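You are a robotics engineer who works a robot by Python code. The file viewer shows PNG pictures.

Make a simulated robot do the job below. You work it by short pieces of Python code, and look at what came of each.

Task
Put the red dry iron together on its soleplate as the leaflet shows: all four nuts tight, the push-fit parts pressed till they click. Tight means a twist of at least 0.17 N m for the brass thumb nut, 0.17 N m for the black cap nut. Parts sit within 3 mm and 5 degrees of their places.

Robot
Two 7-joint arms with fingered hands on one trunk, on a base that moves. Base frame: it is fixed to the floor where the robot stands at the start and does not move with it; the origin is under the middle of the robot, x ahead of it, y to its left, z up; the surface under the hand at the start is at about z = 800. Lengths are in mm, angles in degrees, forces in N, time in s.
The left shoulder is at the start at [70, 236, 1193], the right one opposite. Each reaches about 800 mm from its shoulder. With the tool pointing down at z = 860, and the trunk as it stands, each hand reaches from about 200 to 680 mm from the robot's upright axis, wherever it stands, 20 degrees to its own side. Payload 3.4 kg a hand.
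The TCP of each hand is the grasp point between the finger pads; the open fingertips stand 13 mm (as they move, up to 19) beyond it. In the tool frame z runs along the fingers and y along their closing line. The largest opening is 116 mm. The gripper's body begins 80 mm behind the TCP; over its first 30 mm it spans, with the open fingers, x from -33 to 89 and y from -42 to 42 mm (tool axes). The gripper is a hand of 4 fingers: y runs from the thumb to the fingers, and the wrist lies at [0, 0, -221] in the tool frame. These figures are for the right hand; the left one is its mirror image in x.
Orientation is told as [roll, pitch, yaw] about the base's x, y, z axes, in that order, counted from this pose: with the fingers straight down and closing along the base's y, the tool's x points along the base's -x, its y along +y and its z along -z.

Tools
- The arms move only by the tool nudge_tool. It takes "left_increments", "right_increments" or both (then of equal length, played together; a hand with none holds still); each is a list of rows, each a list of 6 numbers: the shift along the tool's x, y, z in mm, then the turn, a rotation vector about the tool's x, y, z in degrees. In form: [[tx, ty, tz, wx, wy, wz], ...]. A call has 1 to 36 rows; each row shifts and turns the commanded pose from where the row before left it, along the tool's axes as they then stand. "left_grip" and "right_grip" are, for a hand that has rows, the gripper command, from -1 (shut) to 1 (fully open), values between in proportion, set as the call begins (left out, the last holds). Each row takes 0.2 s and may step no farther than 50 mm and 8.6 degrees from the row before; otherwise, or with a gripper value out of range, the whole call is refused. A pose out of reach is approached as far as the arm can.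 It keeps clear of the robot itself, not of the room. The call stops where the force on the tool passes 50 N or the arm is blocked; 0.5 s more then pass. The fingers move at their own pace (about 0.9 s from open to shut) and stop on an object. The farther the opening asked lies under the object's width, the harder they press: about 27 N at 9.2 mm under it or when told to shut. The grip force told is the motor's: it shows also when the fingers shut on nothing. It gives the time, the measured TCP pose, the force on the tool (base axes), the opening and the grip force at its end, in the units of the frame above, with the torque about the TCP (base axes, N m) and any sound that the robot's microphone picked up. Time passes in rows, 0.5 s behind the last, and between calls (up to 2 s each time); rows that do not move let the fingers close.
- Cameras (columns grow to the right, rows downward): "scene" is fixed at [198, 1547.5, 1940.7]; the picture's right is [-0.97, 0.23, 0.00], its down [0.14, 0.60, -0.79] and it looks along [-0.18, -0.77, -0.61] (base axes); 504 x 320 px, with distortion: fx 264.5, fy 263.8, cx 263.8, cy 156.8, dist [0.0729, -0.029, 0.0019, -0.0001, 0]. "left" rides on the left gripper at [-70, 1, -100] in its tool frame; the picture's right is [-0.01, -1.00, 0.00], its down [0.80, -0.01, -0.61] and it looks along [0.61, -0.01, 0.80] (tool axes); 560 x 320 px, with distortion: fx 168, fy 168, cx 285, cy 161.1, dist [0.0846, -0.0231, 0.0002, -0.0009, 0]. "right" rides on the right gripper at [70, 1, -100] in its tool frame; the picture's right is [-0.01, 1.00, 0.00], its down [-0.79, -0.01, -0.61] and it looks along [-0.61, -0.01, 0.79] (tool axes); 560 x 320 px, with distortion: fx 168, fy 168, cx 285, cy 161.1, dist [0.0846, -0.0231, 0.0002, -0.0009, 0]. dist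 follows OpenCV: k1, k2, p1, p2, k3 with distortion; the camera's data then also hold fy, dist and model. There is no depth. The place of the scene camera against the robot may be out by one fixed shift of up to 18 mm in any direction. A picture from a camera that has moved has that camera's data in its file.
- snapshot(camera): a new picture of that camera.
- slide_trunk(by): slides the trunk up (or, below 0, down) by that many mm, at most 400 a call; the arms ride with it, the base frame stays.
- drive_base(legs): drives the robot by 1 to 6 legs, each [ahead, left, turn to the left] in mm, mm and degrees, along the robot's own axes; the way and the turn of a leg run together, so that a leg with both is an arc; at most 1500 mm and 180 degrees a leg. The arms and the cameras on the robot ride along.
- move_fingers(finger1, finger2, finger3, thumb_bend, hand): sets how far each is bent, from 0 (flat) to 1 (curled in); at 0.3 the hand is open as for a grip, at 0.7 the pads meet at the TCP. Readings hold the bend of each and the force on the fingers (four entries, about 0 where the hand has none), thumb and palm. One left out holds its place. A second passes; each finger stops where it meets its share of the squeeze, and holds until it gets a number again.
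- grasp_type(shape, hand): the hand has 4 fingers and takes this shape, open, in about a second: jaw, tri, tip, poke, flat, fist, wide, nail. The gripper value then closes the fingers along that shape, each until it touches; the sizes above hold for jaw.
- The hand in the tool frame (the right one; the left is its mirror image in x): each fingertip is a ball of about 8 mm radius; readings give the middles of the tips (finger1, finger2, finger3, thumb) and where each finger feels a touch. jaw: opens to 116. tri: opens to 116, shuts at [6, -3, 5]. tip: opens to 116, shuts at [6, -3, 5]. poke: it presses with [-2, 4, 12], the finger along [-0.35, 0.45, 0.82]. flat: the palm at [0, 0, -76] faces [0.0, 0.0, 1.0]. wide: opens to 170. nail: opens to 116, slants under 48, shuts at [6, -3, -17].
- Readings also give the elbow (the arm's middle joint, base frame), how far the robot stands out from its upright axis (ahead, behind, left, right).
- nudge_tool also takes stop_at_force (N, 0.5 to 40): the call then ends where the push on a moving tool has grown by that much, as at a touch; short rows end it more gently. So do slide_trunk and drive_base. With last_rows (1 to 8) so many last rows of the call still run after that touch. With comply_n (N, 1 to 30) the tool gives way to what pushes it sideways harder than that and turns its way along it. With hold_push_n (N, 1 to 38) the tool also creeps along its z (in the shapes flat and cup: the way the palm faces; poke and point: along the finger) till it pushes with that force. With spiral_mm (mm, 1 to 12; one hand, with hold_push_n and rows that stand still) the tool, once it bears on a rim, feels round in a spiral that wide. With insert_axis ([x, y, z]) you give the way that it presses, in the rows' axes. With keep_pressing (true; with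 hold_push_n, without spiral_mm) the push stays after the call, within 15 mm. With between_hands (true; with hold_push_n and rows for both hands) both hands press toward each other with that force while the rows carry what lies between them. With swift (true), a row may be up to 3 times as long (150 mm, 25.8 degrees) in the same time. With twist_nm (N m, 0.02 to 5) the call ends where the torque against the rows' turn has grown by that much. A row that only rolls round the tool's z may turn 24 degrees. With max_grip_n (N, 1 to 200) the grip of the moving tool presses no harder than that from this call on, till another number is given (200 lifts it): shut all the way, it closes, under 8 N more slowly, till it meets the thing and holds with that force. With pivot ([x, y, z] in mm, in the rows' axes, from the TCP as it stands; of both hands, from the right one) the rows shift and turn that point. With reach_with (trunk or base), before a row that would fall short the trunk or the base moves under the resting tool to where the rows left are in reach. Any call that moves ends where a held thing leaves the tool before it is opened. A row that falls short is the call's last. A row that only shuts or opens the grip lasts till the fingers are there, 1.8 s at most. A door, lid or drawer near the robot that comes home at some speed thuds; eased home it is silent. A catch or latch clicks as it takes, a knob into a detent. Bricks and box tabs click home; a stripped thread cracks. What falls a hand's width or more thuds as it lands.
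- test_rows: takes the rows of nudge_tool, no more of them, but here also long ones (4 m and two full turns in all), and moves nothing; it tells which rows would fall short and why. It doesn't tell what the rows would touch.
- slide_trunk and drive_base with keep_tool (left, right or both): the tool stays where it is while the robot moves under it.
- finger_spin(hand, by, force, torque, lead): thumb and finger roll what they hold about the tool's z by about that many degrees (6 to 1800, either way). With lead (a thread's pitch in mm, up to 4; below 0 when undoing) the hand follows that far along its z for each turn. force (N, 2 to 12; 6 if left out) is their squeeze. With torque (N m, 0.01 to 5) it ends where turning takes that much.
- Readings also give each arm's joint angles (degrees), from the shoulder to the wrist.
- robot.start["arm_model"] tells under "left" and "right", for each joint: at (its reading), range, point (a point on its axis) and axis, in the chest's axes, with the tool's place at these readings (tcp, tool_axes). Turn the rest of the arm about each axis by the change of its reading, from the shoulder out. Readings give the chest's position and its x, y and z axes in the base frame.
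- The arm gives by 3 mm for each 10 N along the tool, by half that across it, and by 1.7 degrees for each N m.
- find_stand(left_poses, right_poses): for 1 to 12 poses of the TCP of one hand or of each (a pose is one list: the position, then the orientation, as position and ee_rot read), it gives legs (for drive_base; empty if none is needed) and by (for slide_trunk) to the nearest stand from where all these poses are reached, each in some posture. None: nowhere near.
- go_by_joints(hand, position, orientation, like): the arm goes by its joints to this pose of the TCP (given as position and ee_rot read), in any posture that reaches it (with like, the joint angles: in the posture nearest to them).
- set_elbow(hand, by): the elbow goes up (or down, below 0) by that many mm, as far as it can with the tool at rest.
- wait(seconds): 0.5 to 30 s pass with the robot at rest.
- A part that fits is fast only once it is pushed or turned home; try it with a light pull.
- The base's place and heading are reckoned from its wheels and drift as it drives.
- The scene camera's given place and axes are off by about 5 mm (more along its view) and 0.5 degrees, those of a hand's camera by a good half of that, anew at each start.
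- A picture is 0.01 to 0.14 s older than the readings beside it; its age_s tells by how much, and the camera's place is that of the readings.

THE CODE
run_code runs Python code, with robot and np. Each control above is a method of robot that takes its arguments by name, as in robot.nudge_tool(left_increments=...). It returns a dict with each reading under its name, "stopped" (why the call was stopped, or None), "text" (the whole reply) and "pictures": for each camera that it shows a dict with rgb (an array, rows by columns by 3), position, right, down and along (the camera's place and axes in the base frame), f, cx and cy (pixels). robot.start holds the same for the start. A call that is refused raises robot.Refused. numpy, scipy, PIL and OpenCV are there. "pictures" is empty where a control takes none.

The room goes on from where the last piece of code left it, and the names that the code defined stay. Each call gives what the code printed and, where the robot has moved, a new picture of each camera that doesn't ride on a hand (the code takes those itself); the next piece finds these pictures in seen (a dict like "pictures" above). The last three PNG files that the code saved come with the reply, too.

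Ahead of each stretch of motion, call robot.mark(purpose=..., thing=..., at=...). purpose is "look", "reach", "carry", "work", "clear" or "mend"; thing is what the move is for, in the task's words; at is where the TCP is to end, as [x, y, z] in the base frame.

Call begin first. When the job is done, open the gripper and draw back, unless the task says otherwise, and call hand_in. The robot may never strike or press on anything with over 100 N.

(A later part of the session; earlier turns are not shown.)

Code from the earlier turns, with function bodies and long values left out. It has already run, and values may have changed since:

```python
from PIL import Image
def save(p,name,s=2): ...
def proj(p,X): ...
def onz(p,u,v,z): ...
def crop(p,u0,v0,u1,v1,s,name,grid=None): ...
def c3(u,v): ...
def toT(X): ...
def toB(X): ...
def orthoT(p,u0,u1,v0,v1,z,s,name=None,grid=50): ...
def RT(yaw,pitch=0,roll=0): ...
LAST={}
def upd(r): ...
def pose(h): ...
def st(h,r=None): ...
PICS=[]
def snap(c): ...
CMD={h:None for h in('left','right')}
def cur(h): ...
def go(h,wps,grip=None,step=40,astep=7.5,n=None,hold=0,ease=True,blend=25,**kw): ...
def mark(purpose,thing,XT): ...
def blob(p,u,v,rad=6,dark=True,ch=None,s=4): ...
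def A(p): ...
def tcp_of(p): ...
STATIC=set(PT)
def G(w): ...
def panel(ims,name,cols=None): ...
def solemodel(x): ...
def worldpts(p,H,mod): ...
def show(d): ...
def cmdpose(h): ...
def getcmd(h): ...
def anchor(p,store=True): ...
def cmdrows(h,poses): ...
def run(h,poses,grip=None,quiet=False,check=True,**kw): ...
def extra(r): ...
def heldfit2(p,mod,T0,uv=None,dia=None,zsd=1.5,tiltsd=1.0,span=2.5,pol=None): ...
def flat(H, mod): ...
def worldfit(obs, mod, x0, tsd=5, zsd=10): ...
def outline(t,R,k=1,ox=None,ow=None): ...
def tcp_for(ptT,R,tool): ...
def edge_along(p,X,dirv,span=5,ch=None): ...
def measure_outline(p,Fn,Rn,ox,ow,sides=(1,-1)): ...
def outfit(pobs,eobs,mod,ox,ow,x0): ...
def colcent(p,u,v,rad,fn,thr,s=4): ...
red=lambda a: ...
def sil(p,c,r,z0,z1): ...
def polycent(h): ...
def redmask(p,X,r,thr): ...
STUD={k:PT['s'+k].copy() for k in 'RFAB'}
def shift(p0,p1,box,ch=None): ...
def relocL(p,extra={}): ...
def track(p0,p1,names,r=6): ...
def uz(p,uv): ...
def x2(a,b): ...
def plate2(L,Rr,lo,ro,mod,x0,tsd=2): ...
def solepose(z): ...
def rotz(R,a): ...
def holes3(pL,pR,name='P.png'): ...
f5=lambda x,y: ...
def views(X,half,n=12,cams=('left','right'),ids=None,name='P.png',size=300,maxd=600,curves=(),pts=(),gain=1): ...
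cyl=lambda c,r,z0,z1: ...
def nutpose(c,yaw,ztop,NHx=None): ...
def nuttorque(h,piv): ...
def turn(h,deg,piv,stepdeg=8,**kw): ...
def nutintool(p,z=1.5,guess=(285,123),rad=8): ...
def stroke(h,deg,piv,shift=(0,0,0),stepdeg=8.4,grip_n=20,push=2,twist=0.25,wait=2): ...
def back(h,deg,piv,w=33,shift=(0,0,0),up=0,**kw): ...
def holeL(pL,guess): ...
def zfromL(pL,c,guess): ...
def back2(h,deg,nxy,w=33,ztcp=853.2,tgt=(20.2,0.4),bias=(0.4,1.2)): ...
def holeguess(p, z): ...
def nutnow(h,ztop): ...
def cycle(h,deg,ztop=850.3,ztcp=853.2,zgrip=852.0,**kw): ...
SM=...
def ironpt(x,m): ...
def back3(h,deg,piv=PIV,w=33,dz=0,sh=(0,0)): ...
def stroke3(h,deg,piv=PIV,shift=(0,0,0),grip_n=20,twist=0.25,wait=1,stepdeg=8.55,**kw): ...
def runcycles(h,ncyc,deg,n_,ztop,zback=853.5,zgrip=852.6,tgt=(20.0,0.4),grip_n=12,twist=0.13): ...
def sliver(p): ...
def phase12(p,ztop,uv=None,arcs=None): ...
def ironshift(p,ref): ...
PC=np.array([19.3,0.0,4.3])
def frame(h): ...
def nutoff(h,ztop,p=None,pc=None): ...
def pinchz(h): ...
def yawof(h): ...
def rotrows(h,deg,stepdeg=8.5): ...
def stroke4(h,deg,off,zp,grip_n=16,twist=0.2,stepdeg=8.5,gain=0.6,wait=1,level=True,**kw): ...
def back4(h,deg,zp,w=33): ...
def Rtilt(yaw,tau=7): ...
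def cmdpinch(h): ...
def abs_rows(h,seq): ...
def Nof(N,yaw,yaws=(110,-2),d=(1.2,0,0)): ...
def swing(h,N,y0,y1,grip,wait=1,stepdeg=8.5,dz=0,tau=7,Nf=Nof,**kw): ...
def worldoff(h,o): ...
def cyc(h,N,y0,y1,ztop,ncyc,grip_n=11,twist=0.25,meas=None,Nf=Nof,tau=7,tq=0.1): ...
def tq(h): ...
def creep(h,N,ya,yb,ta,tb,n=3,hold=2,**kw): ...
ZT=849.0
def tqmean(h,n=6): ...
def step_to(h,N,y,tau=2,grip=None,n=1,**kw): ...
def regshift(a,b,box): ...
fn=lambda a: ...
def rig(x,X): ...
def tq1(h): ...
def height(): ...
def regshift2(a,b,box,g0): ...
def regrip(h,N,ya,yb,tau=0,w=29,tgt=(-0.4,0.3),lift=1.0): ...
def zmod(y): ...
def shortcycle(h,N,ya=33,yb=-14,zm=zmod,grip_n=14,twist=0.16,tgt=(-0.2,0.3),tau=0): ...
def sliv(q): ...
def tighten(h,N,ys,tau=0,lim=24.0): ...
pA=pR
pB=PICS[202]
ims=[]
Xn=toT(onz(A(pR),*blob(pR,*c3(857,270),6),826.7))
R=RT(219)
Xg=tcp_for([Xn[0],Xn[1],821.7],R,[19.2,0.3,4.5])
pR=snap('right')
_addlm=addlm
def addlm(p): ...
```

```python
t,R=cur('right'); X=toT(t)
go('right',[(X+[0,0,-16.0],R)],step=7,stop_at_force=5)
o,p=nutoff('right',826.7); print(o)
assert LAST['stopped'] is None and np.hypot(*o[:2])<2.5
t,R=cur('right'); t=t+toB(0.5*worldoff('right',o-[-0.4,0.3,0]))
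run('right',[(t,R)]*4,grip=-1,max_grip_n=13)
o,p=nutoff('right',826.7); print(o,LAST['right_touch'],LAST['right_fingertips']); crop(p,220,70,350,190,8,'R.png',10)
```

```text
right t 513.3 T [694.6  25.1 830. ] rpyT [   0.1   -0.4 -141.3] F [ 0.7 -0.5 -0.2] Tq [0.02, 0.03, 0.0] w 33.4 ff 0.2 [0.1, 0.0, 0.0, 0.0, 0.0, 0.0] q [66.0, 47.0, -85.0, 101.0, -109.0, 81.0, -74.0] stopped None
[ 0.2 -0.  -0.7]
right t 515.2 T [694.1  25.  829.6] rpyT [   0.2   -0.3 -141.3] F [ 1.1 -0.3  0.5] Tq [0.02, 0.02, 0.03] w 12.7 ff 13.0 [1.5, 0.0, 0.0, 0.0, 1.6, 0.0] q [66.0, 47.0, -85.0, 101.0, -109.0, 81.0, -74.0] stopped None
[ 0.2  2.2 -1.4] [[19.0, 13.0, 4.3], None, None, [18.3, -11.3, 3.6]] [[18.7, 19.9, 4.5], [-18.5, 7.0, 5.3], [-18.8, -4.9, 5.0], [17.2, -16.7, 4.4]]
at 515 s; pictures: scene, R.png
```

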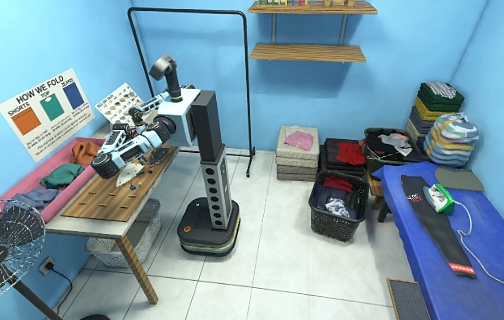

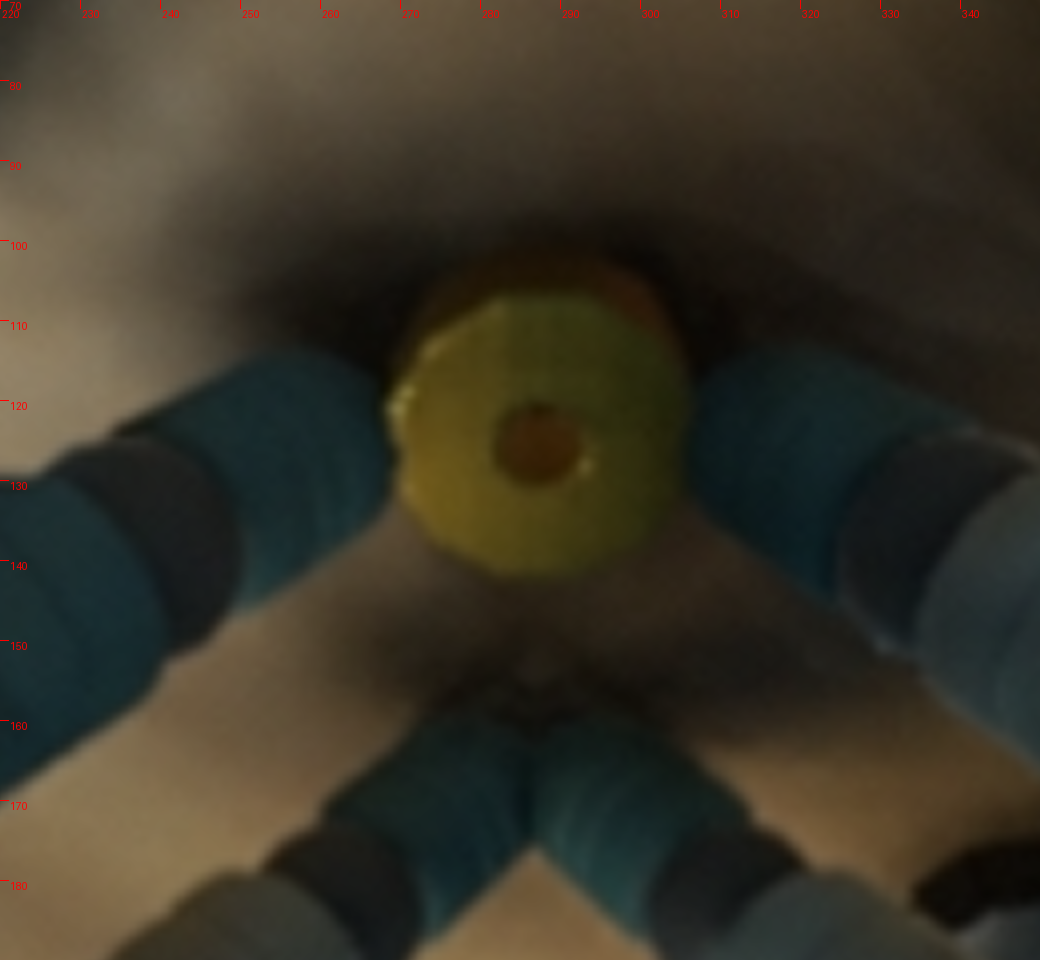

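```python
mark('mend','brass thumb nut',toT(cur('right')[0])+[0,0,-2.5])
t,R=cur('right'); t2=t+toB([0,0,-2.3])+R@np.array([0,0.6,0])
run('right',[(t,R),(t2,R),(t2,R)],grip=G(30))
o,p=nutoff('right',826.7); print(o,[float(x) for x in phase12(p,826.7,uv=p['uvn'])]); a=crop(p,240,85,330,165,8,None,10)
t,R=cur('right'); t=t+toB(0.5*worldoff('right',o-[-0.4,0.5,0]))
run('right',[(t,R)]*5,grip=-1,max_grip_n=14)
o,p=nutoff('right',826.7); print(o,LAST['right_touch'],LAST['right_fingertips']); b=crop(p,240,85,330,165,8,None,10)
panel([Image.fromarray(np.clip(np.array(x)*1.8,0,255).astype(np.uint8)) for x in (a,b)],'R.png')
```

```text
right t 516.8 T [693.9  24.6 828.8] rpyT [   0.2   -0.3 -141.3] F [ 0.5 -0.2 -0.1] Tq [-0.01, 0.01, 0.01] w 28.9 ff 0.1 [0.1, 0.0, 0.1, 0.0, 0.0, 0.1] q [66.0, 46.0, -85.0, 101.0, -109.0, 81.0, -74.0] stopped None
[-0.2  1.9 -2.4] [-141.3, 2.5, 23.8, 0.11]
right t 518.4 T [694.5  26.  827.4] rpyT [   0.1   -0.4 -141.3] F [-0.2  0.2  0.5] Tq [-0.02, 0.02, -0.02] w 11.9 ff 13.8 [12.7, 0.1, 0.0, 0.0, 12.7, 0.0] q [66.0, 46.0, -85.0, 101.0, -109.0, 81.0, -74.0] stopped None
[-1.5  3.7 -1.8] [[19.7, 13.7, 3.8], None, None, [17.3, -8.2, 4.4]] [[19.1, 19.1, 3.4], [-19.6, 5.1, 4.4], [-19.0, -4.9, 3.2], [17.7, -13.5, 4.5]]
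at 518 s; pictures: scene, R.png
```

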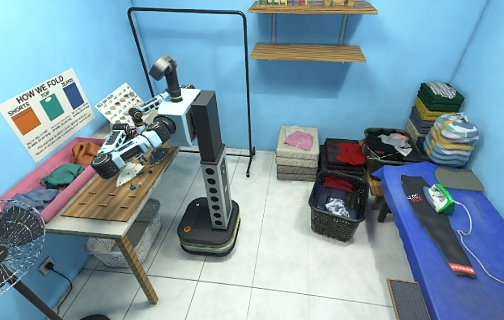

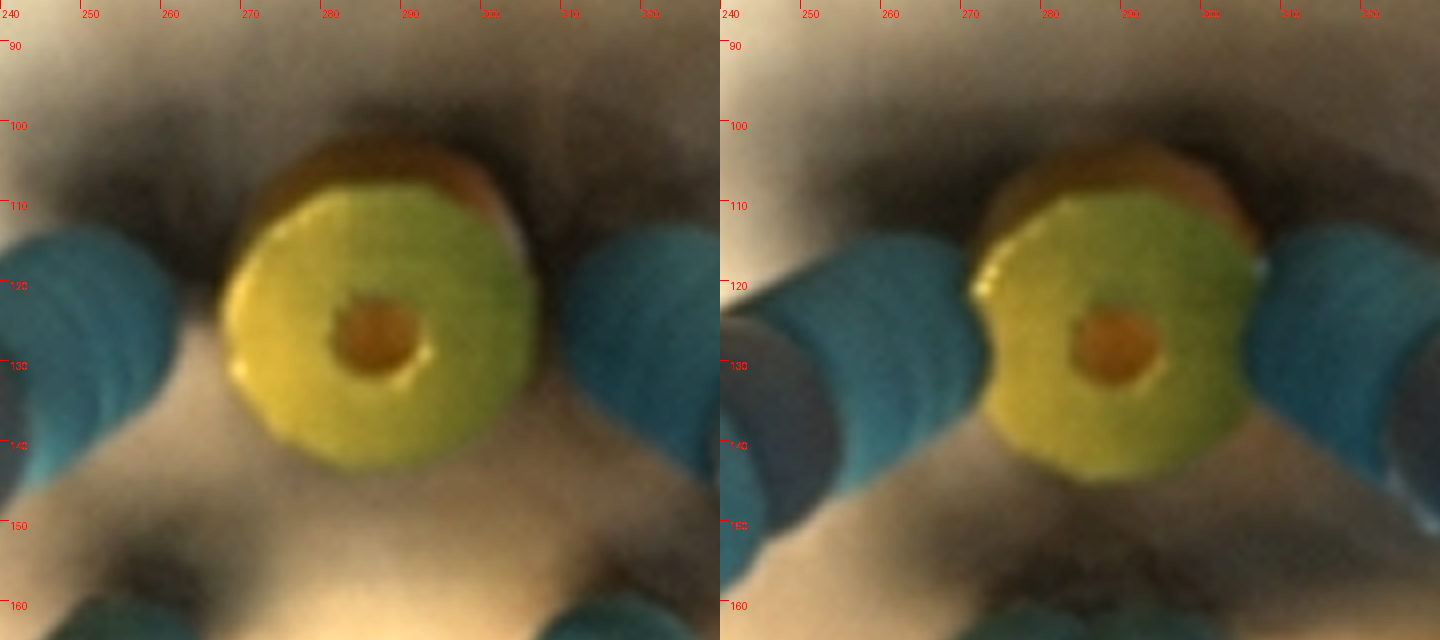

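```python
STATIC.discard('nut1')
NH=nutintool(p,2.4,guess=p['uvn']); print(NH,STUD)
X0=toT(cur('right')[0])
Xh,Rh=nutpose(STUD['A'],190,866.5); print(Xh)
mark('carry','brass thumb nut',nutpose(STUD['A'],190,852)[0])
go('right',[(X0+[0,0,25],RT(219),15),(X0+[-8,0,80],RT(217)),([590,90,915],RT(203)),(Xh+[3,-3,42],RT(191)),(Xh,Rh,18)],step=40,hold=1)
pR=snap('right'); pL=snap('left'); save(pR,'R.png',3); crop(pL,215,170,315,250,11,'L.png',10)
```

```text
[17.3  3.4  2.4] {'R': array([529.5, 119.8, 878.6]), 'F': array([531.2, 238.2, 879.4]), 'A': array([501.6, 159.3, 845.9]), 'B': array([559. , 157.7, 844.7])}
[484.  159.6 868.9]
right t 521.7 T [482.8 159.5 867.7] rpyT [   0.2   -0.2 -170.1] F [-0.7  0.3  0. ] Tq [0.03, 0.01, -0.02] w 11.9 ff 14.1 [13.0, 0.0, 0.0, 0.0, 12.9, 0.0] q [64.0, 31.0, -93.0, 136.0, -118.0, 95.0, 4.0] stopped None
at 522 s; pictures: scene, R.png, L.png
```

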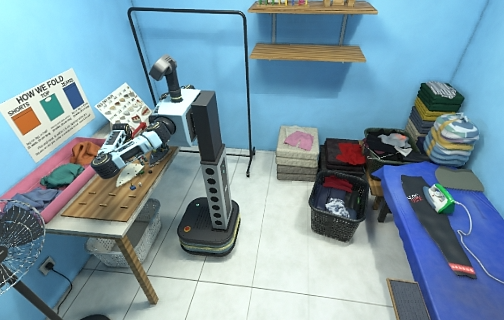

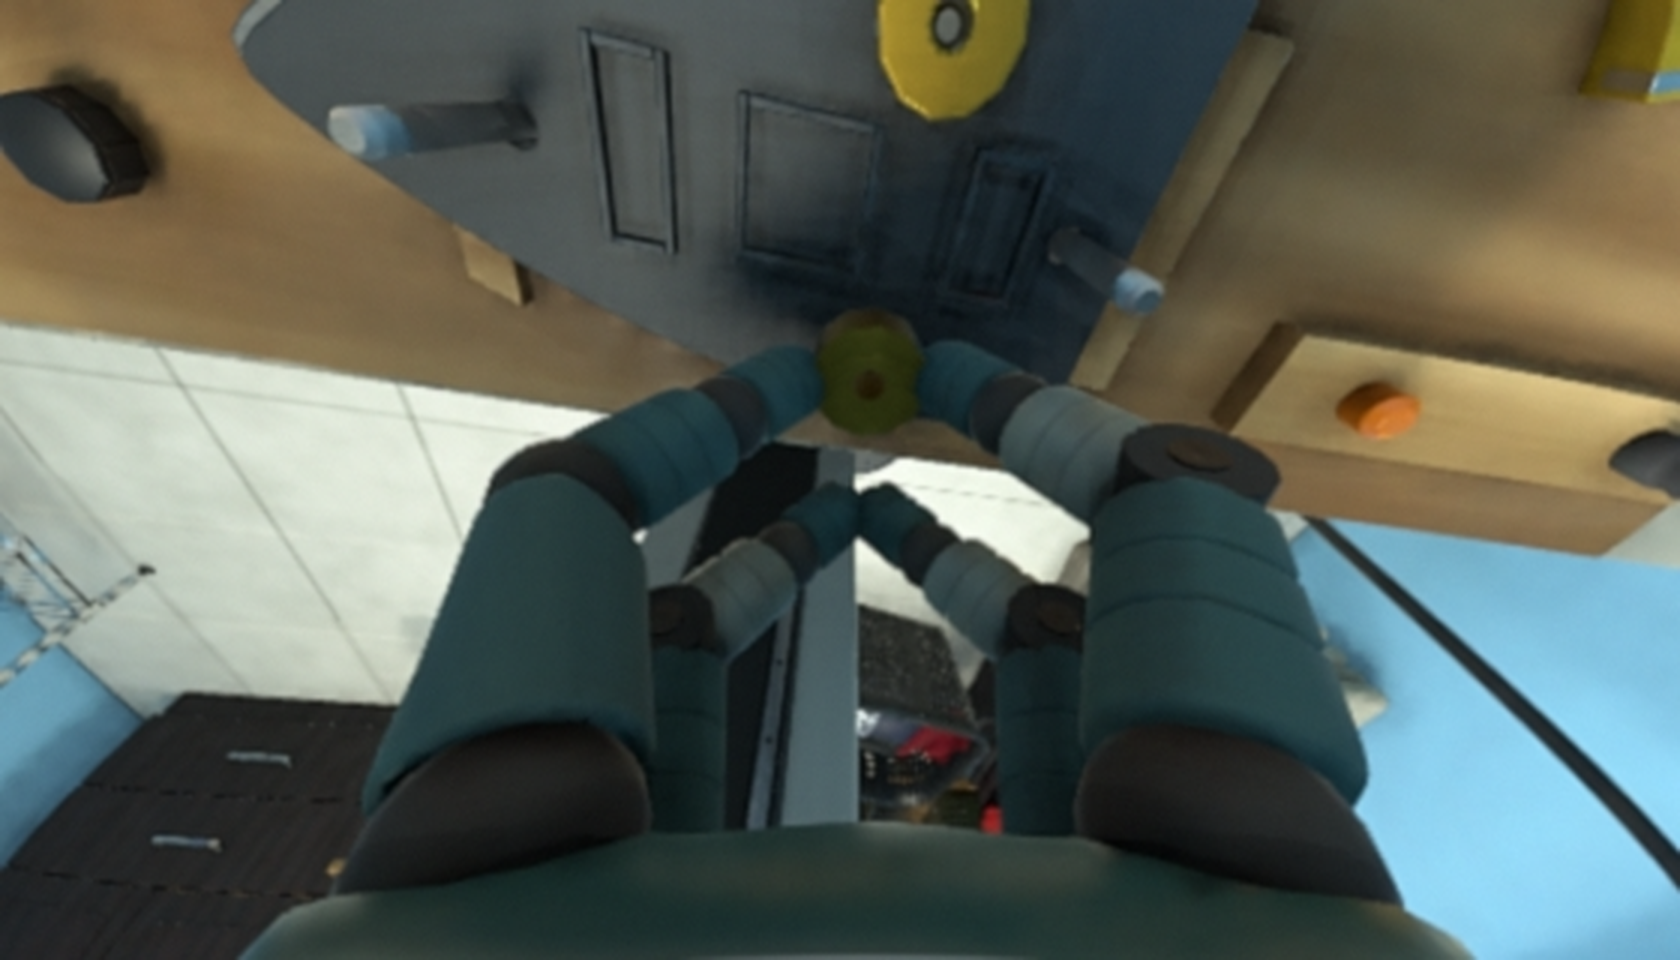

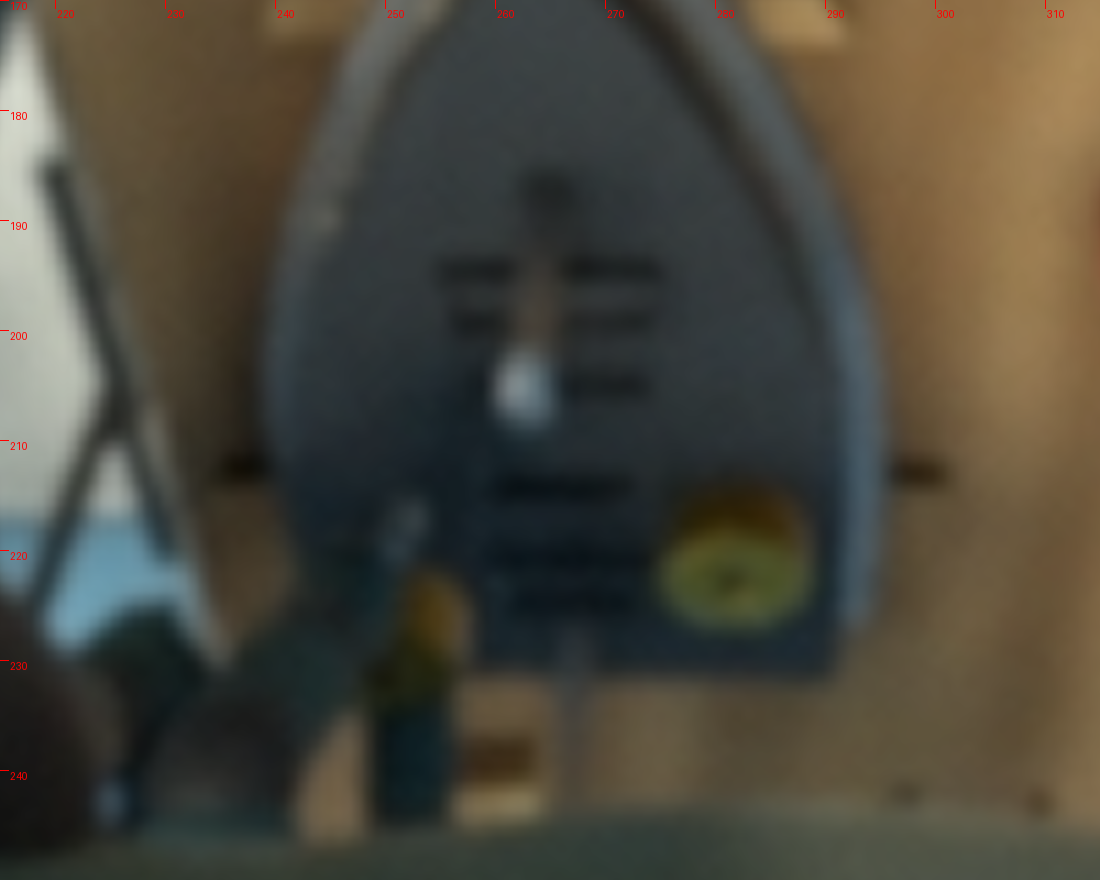

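```python
import inspect
print(STUD, NH, PC, ZT)
st('right'); st('left')
save(pR,'pR.png',3)
```

```text
{'R': array([529.5, 119.8, 878.6]), 'F': array([531.2, 238.2, 879.4]), 'A': array([501.6, 159.3, 845.9]), 'B': array([559. , 157.7, 844.7])} [17.3  3.4  2.4] [19.3  0.   4.3] 849.0
right t 521.7 T [482.8 159.5 867.7] rpyT [   0.2   -0.2 -170.1] F [-0.7  0.3  0. ] Tq [0.03, 0.01, -0.02] w 11.9 ff 14.1 [13.0, 0.0, 0.0, 0.0, 12.9, 0.0] q [64.0, 31.0, -93.0, 136.0, -118.0, 95.0, 4.0] stopped None
left t 521.7 T [563.2 374.4 927.9] rpyT [-0.1 -0.1 89.8] F [ 0.6 -0.3  0.3] Tq [0.0, -0.01, 0.02] w 108.2 ff 0.0 [0.0, 0.1, 0.0, 0.0, 0.1, 0.0] q [71.0, 58.0, -80.0, 137.0, -102.0, 93.0, 78.0] stopped None
at 522 s; pictures: pR.png
```

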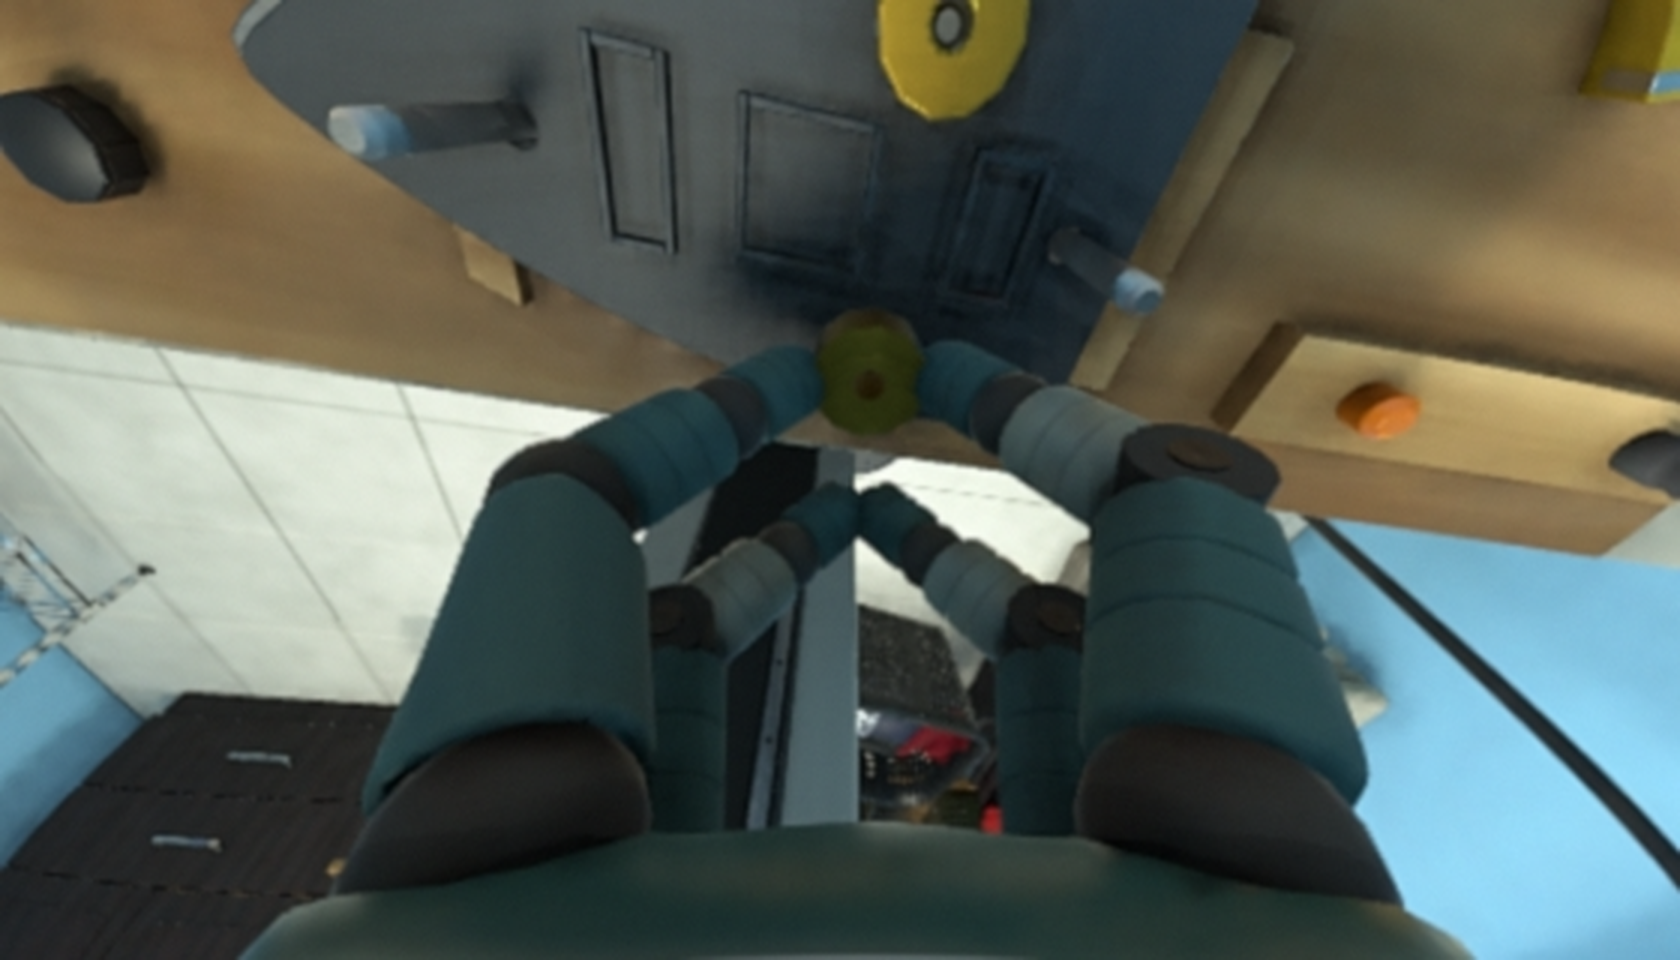

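```python
q=A(pR)
ims=[crop(pR,305,0,327,22,20,None,0) if False else None]
crop(pR,100,25,150,60,14,'c1.png',5); crop(pR,365,82,400,110,16,'c2.png',5); crop(pR,303,0,329,20,24,'c3.png',5)
for k,X in STUD.items(): print(k,proj(q,toB(X)))
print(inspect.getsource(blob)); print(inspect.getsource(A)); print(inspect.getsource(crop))
```

```text
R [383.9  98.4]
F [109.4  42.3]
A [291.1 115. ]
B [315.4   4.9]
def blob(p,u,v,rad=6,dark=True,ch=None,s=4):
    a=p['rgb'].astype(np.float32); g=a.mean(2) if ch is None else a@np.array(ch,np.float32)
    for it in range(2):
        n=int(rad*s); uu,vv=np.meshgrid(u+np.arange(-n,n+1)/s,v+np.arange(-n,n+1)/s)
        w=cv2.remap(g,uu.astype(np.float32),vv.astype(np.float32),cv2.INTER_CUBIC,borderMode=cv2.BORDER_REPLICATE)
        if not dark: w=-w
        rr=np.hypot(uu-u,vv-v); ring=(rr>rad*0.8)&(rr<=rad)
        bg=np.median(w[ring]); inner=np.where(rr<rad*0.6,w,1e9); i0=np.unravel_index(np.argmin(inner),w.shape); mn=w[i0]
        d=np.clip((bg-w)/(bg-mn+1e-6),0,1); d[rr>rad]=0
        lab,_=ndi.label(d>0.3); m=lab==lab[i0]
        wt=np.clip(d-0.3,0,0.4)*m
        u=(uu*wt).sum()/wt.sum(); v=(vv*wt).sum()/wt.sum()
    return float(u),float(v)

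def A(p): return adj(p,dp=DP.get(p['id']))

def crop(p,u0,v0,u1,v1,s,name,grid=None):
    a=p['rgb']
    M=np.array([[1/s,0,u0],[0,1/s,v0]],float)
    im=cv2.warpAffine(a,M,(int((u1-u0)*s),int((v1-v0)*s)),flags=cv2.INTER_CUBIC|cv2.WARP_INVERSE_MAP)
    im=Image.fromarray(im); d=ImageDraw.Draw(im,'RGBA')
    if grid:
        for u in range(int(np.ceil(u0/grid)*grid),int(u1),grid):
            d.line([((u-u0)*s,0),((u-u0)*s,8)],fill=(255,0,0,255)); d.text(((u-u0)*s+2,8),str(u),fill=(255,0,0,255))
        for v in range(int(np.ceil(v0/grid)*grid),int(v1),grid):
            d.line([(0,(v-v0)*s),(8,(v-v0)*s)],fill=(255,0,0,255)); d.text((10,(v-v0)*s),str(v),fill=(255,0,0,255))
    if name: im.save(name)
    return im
at 522 s; pictures: c1.png, c2.png, c3.png
```

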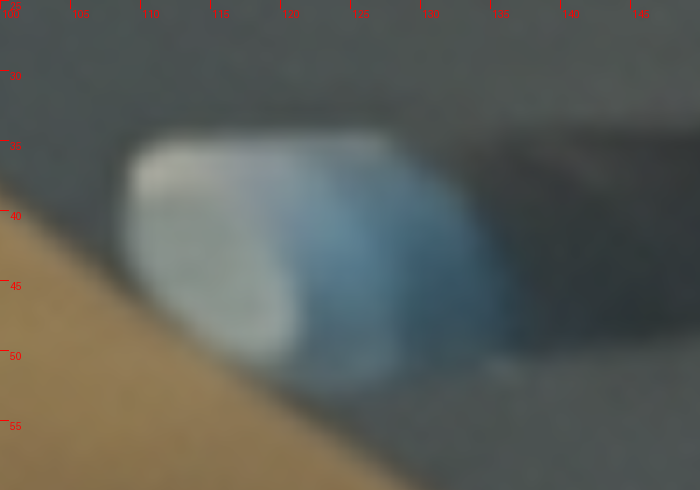

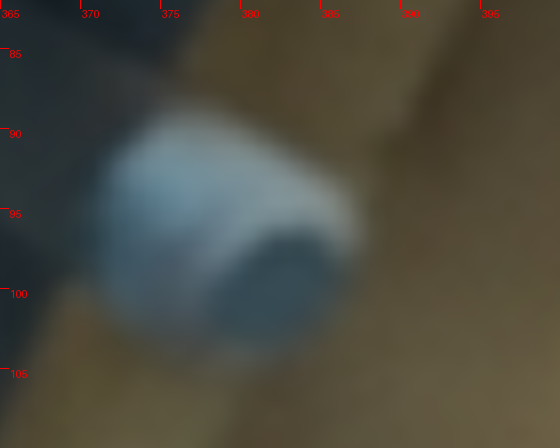

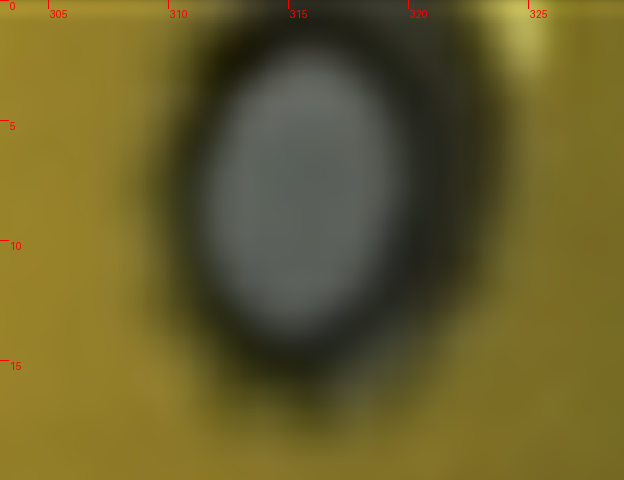

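```python
from scipy.optimize import least_squares
obs={'F':(115.0,44.2),'R':(382.3,99.8),'B':(315.5,8.0)}
print(SM)
for k,uv in obs.items(): print(k,toT(onz(q,*uv,SM[k][2])),STUD[k])
def f(x): return np.concatenate([proj(q,toB(ironpt(x[:3],SM[k])+[0,0,x[3]]))-obs[k] for k in obs])
s=least_squares(f,[529.5,119.8,-1,0]); print(s.x,s.fun); SA=ironpt(s.x[:3],SM['A']); print('A',SA)
print('nut in tool',nutintool(pR,2.4,guess=(290,128))); t,R=tcp_of(pR); print('nut top',toT(t+R@nutintool(pR,2.4,guess=(290,128))))
save(pL,'pL.png',3)
```

```text
{'R': array([  0. ,   0. , 878.8]), 'A': array([-28.9,  37.9, 845.3]), 'B': array([ 28.9,  37.9, 845.3]), 'F': array([  0. , 117.8, 878.8])}
F [530.8 236.8 878.8] [531.2 238.2 879.4]
R [528.9 120.4 878.8] [529.5 119.8 878.6]
B [557.9 157.4 845.3] [559.  157.7 844.7]
[528.5 119.8  -1.   -1. ] [ 0.   0.1 -0.1  0.1  0.1 -0.2]
A [500.3 158.2 845.3]
nut in tool [17.   3.5  2.4]
nut top [499.5 160.2 864.2]
at 522 s; pictures: pL.png
```

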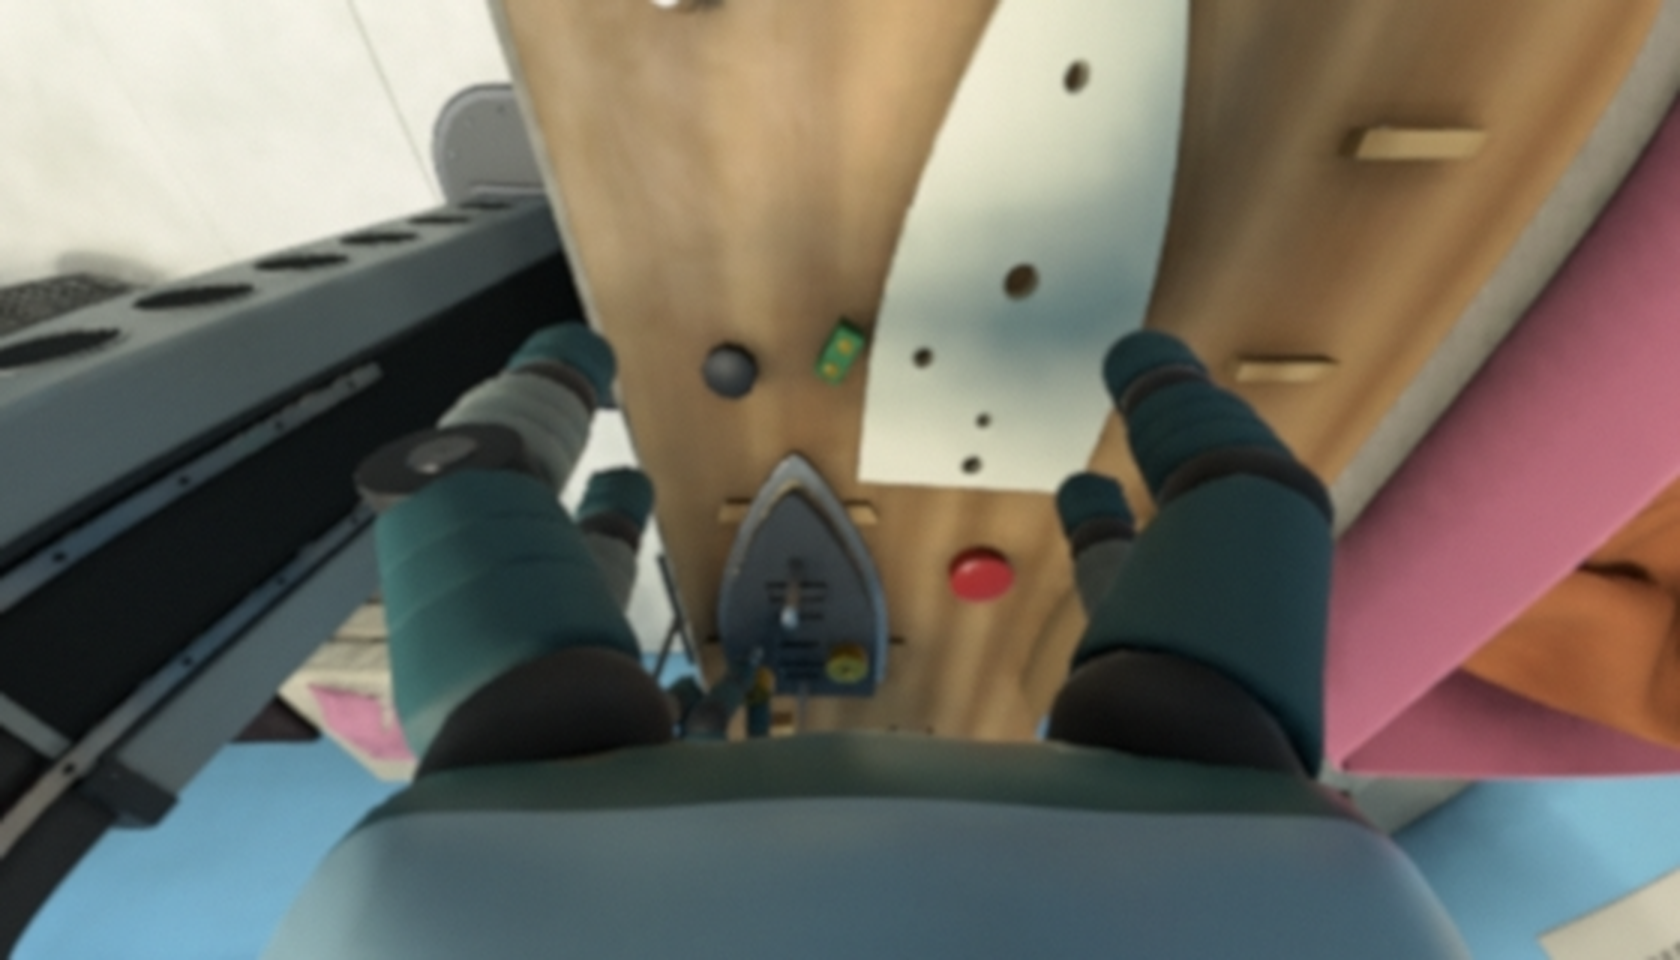

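```python
h='right'
pc,Rc=getcmd(h); XT=toT(pc); print(XT,cur(h)[0])
d=SA-toT(t+R@nutintool(pR,2.4,guess=(290,128))); d[2]=0; print(d)
X1=XT+d*0.9+[0,0,-4]; X2=XT+d+[0,0,-15.5]
mark('carry','brass thumb nut',X2)
r=go(h,[(X1,RT(190))],n=3,hold=1)
p=snap(h); q=A(p); t,R=tcp_of(p); nt=nutintool(p,2.4,guess=(290,128)); print(nt,toT(t+R@nt)); save(p,'pR.png',3)
```

```text
[484.3 159.5 868.6] [509.3 -19.1 868.9]
[ 0.8 -2.   0. ]
right t 522.7 T [484.2 157.5 865. ] rpyT [   0.2   -0.2 -170.1] F [ 0.4  0.3 -1.1] Tq [0.0, 0.02, -0.03] w 11.9 ff 14.6 [13.4, 0.0, 0.1, 0.1, 13.3, 0.0] q [63.0, 32.0, -93.0, 136.0, -118.0, 94.0, 4.0] stopped None
[16.6  3.5  2.4] [500.8 156.9 862.6]
at 523 s; pictures: scene, pR.png
```

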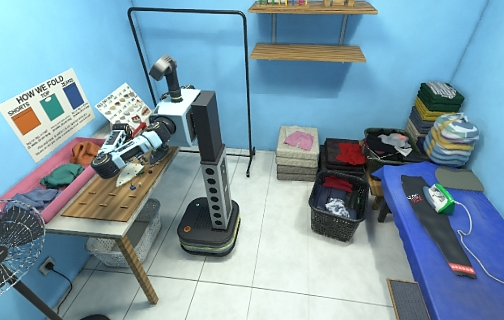

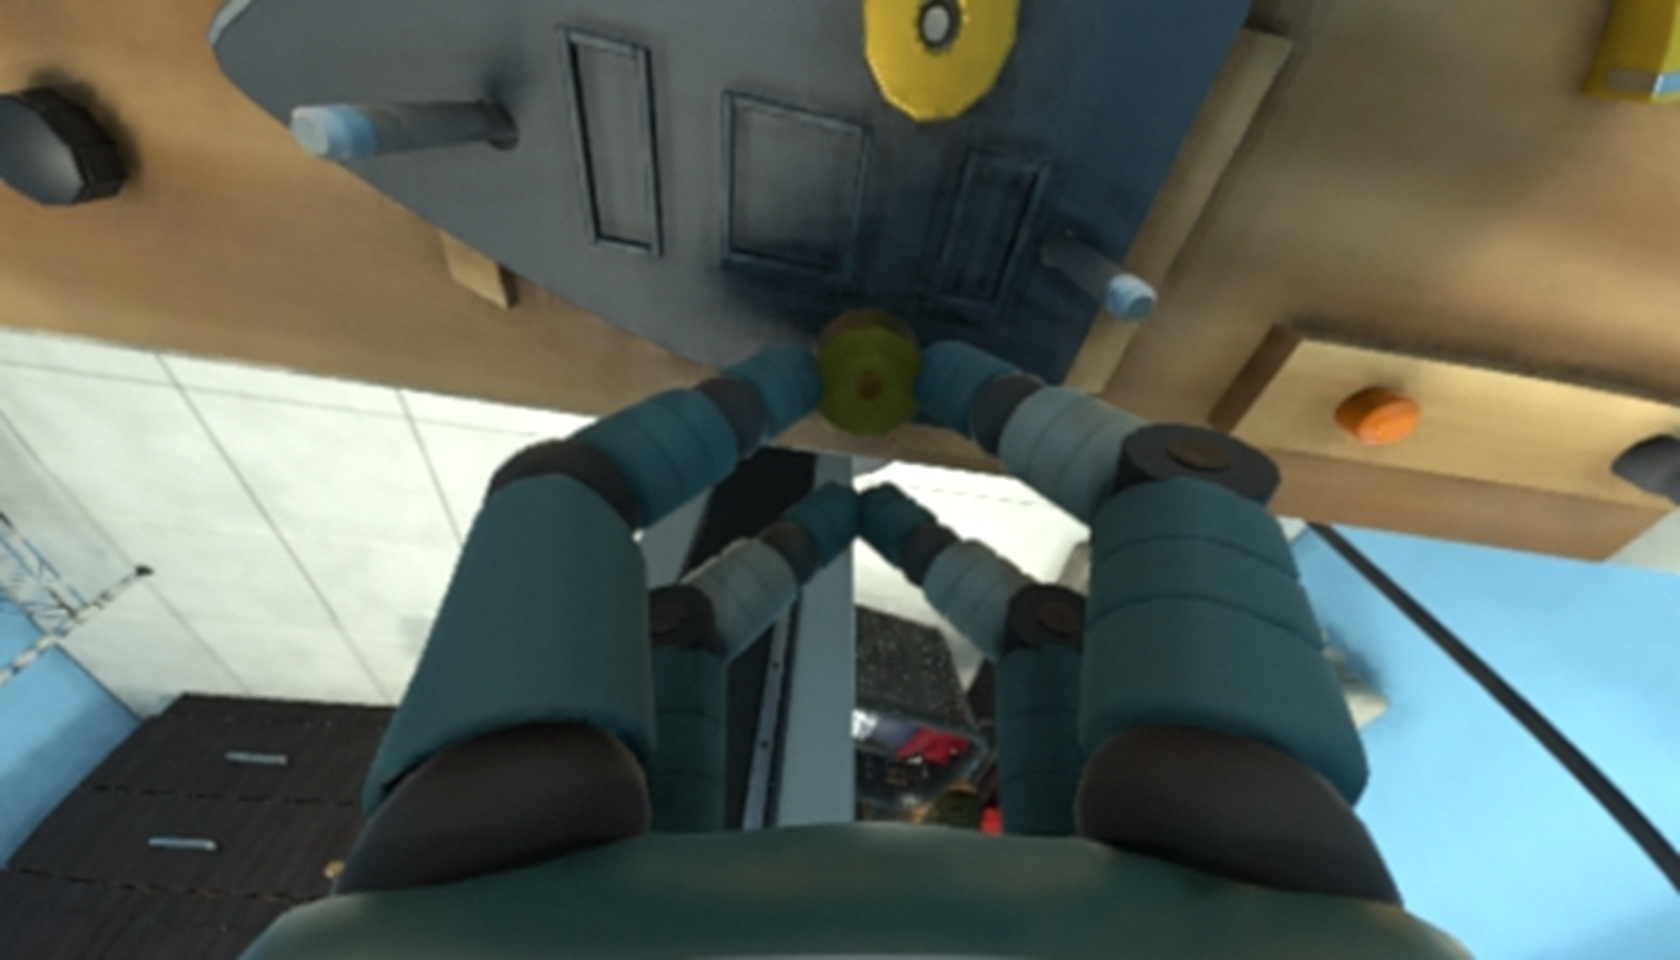

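```python
gs={k:proj(q,toB(ironpt(s.x[:3],SM[k])+[0,0,-1])) for k in 'FRB'}; print(gs)
panel([crop(p,gs[k][0]-15,max(0,gs[k][1]-15),gs[k][0]+15,max(0,gs[k][1]-15)+30,16,None,5) for k in 'FRB']+[crop(p,275,113,305,143,16,None,5)],'c1.png',4)
```

```text
{'F': array([104.9,  47.7]), 'R': array([375.5, 103.5]), 'B': array([309. ,  10.8])}
at 523 s; pictures: c1.png
```

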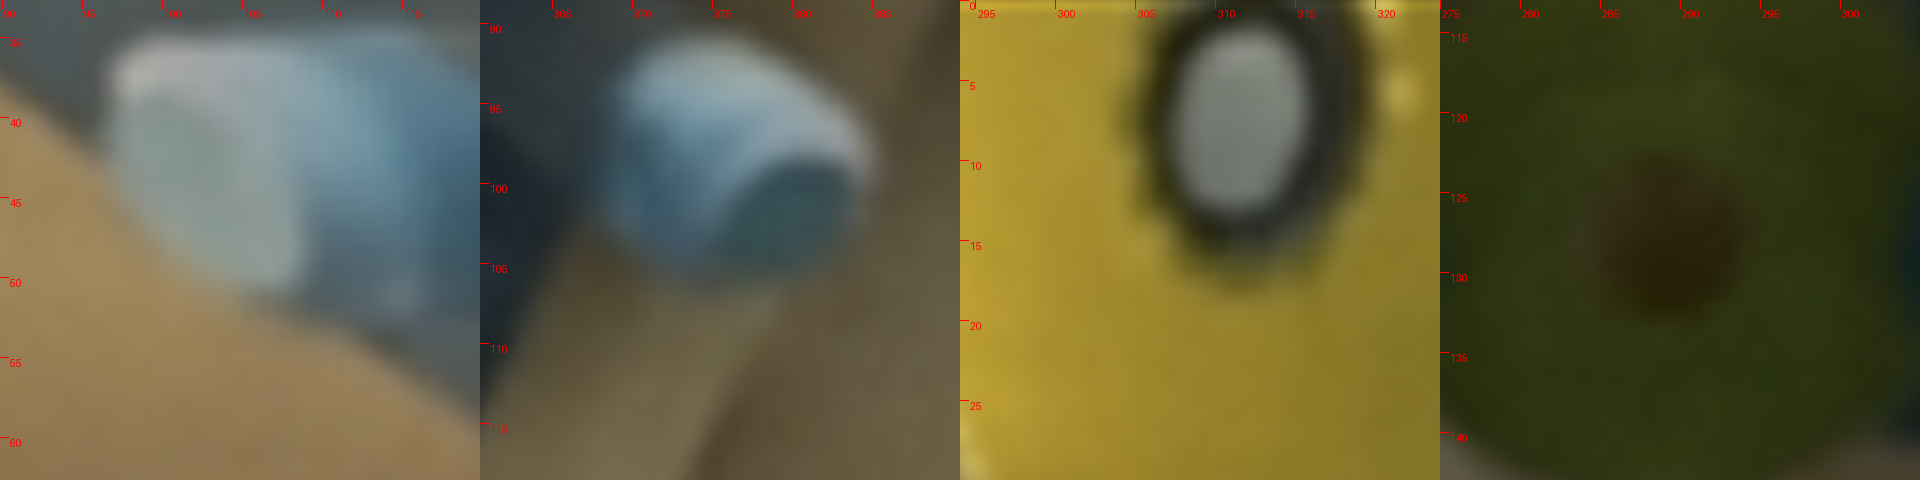

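```python
obs={'F':(103.0,44.5),'R':(379.3,102.0),'B':(311.4,7.5)}
def fitiron(p,obs,x0=(529,119.8,-1,0)):
    q=A(p)
    def f(x): return np.concatenate([proj(q,toB(ironpt(x[:3],SM[k])+[0,0,x[3]]))-obs[k] for k in obs])
    s=least_squares(f,x0); print('iron',np.round(s.x,2),'res',np.round(s.fun,1)); return s.x
x=fitiron(p,obs); SA=ironpt(x[:3],SM['A']); print(SA, toT(t+R@nt), SA-toT(t+R@nt))
```

```text
iron [529.8 119.1  -1.    0.2] res [ 0. -0.  0.  0. -0. -0.]
[501.5 157.5 845.3] [500.8 156.9 862.6] [  0.8   0.6 -17.3]
at 523 s; pictures: none, as the robot has not moved
```

```python
pc,Rc=getcmd(h); XT=toT(pc); X1=XT+[0.5,0.4,-2]; X2=XT+[0.5,0.4,-12.5]
r=go(h,[(X1,RT(190)),(X2,RT(190))],n=7,stop_at_force=2.5,ease=False)
p=snap(h); q=A(p); t,R=tcp_of(p); nt=nutintool(p,2.4,guess=(290,128)); print(nt,toT(t+R@nt), toT(pose(h)[0]+pose(h)[1]@nt)); crop(p,220,60,360,180,8,'c1.png',10)
```

```text
right t 524.5 T [485.3 158.  858.1] rpyT [   0.2   -0.2 -170.1] F [-0.9  0.2 -0.6] Tq [-0.02, 0.02, 0.04] w 11.9 ff 13.9 [13.9, 0.1, 0.0, 0.0, 13.8, 0.0] q [63.0, 32.0, -94.0, 135.0, -119.0, 94.0, 3.0] stopped stopped in row 7 (right hand): the force on the tool changed by as much as was asked; the commanded pose now lies on the row's line, as far along as the tool got
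[17.   3.   2.4] [501.1 157.3 855.4] [502.5 157.9 855.7]
at 524 s; pictures: scene, c1.png
```

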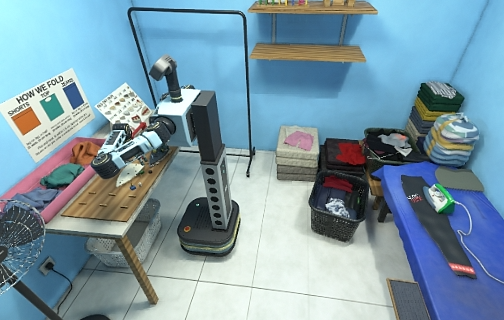

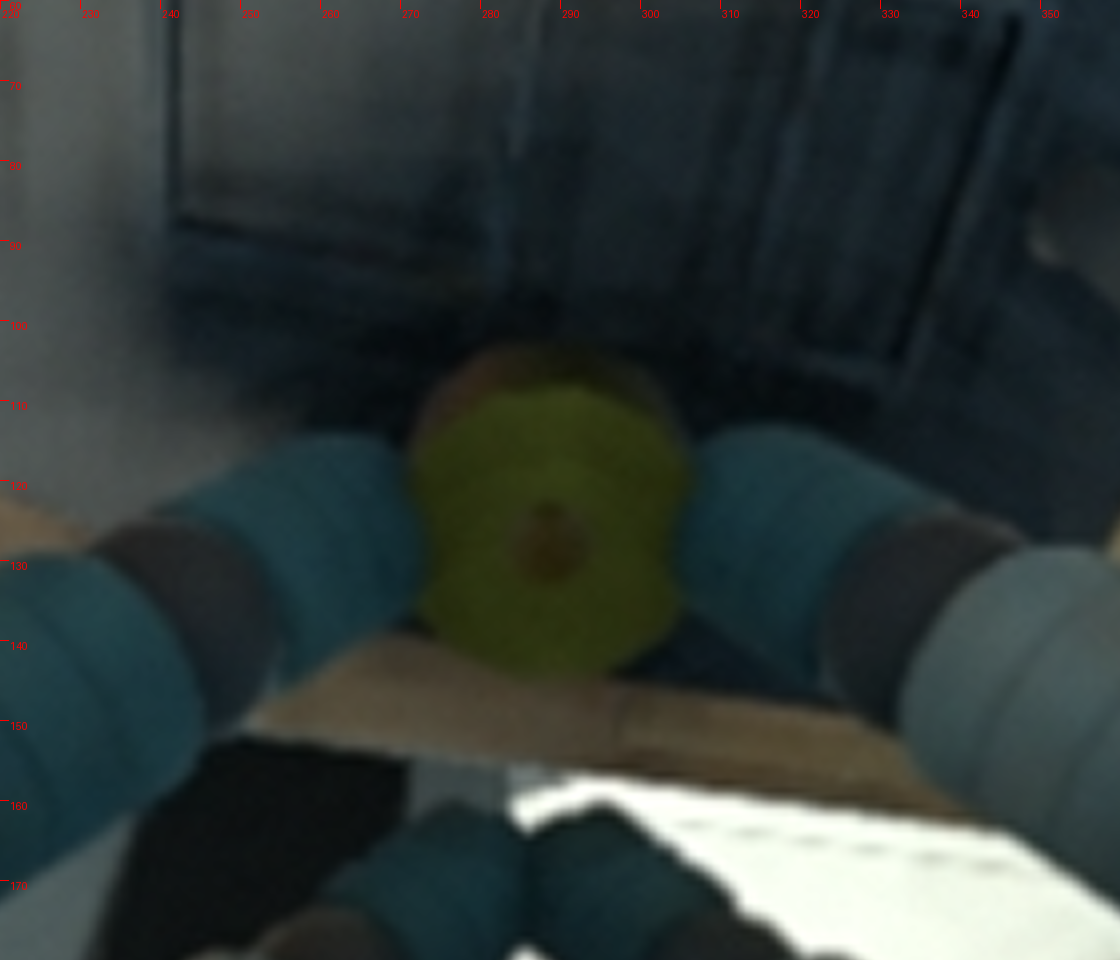

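```python
NH=np.array([17.0,3.2,2.4])
mark('work','brass thumb nut',[503,141,853])
rows=[[0]*6]*3+[[0,0,0,0,0,8]]*13
r=upd(robot.nudge_tool(right_increments=rows,pivot=list(NH),hold_push_n=3,twist_nm=0.2)); CMD[h]=None; st(h); extra(r)
p=snap(h); q=A(p); t,R=tcp_of(p); nt=nutintool(p,2.4,guess=(290,128)); print(nt,toT(t+R@nt), toT(pose(h)[0]+pose(h)[1]@nt)); save(p,'c1.png',3)
```

```text
right t 528.3 T [508.2 173.2 857.5] rpyT [ 0.2  0.3 86.2] F [0.6 0.1 2.3] Tq [-0.02, 0.02, 0.01] w 11.9 ff 14.4 [14.3, 0.0, 0.0, 0.0, 14.5, 0.0] q [46.0, 27.0, -78.0, 129.0, -127.0, 105.0, 96.0] stopped None
[13.4  2.9  2.4] [503.9 158.8 855.6] [504.4 160.  855.2]
at 528 s; pictures: scene, c1.png
```

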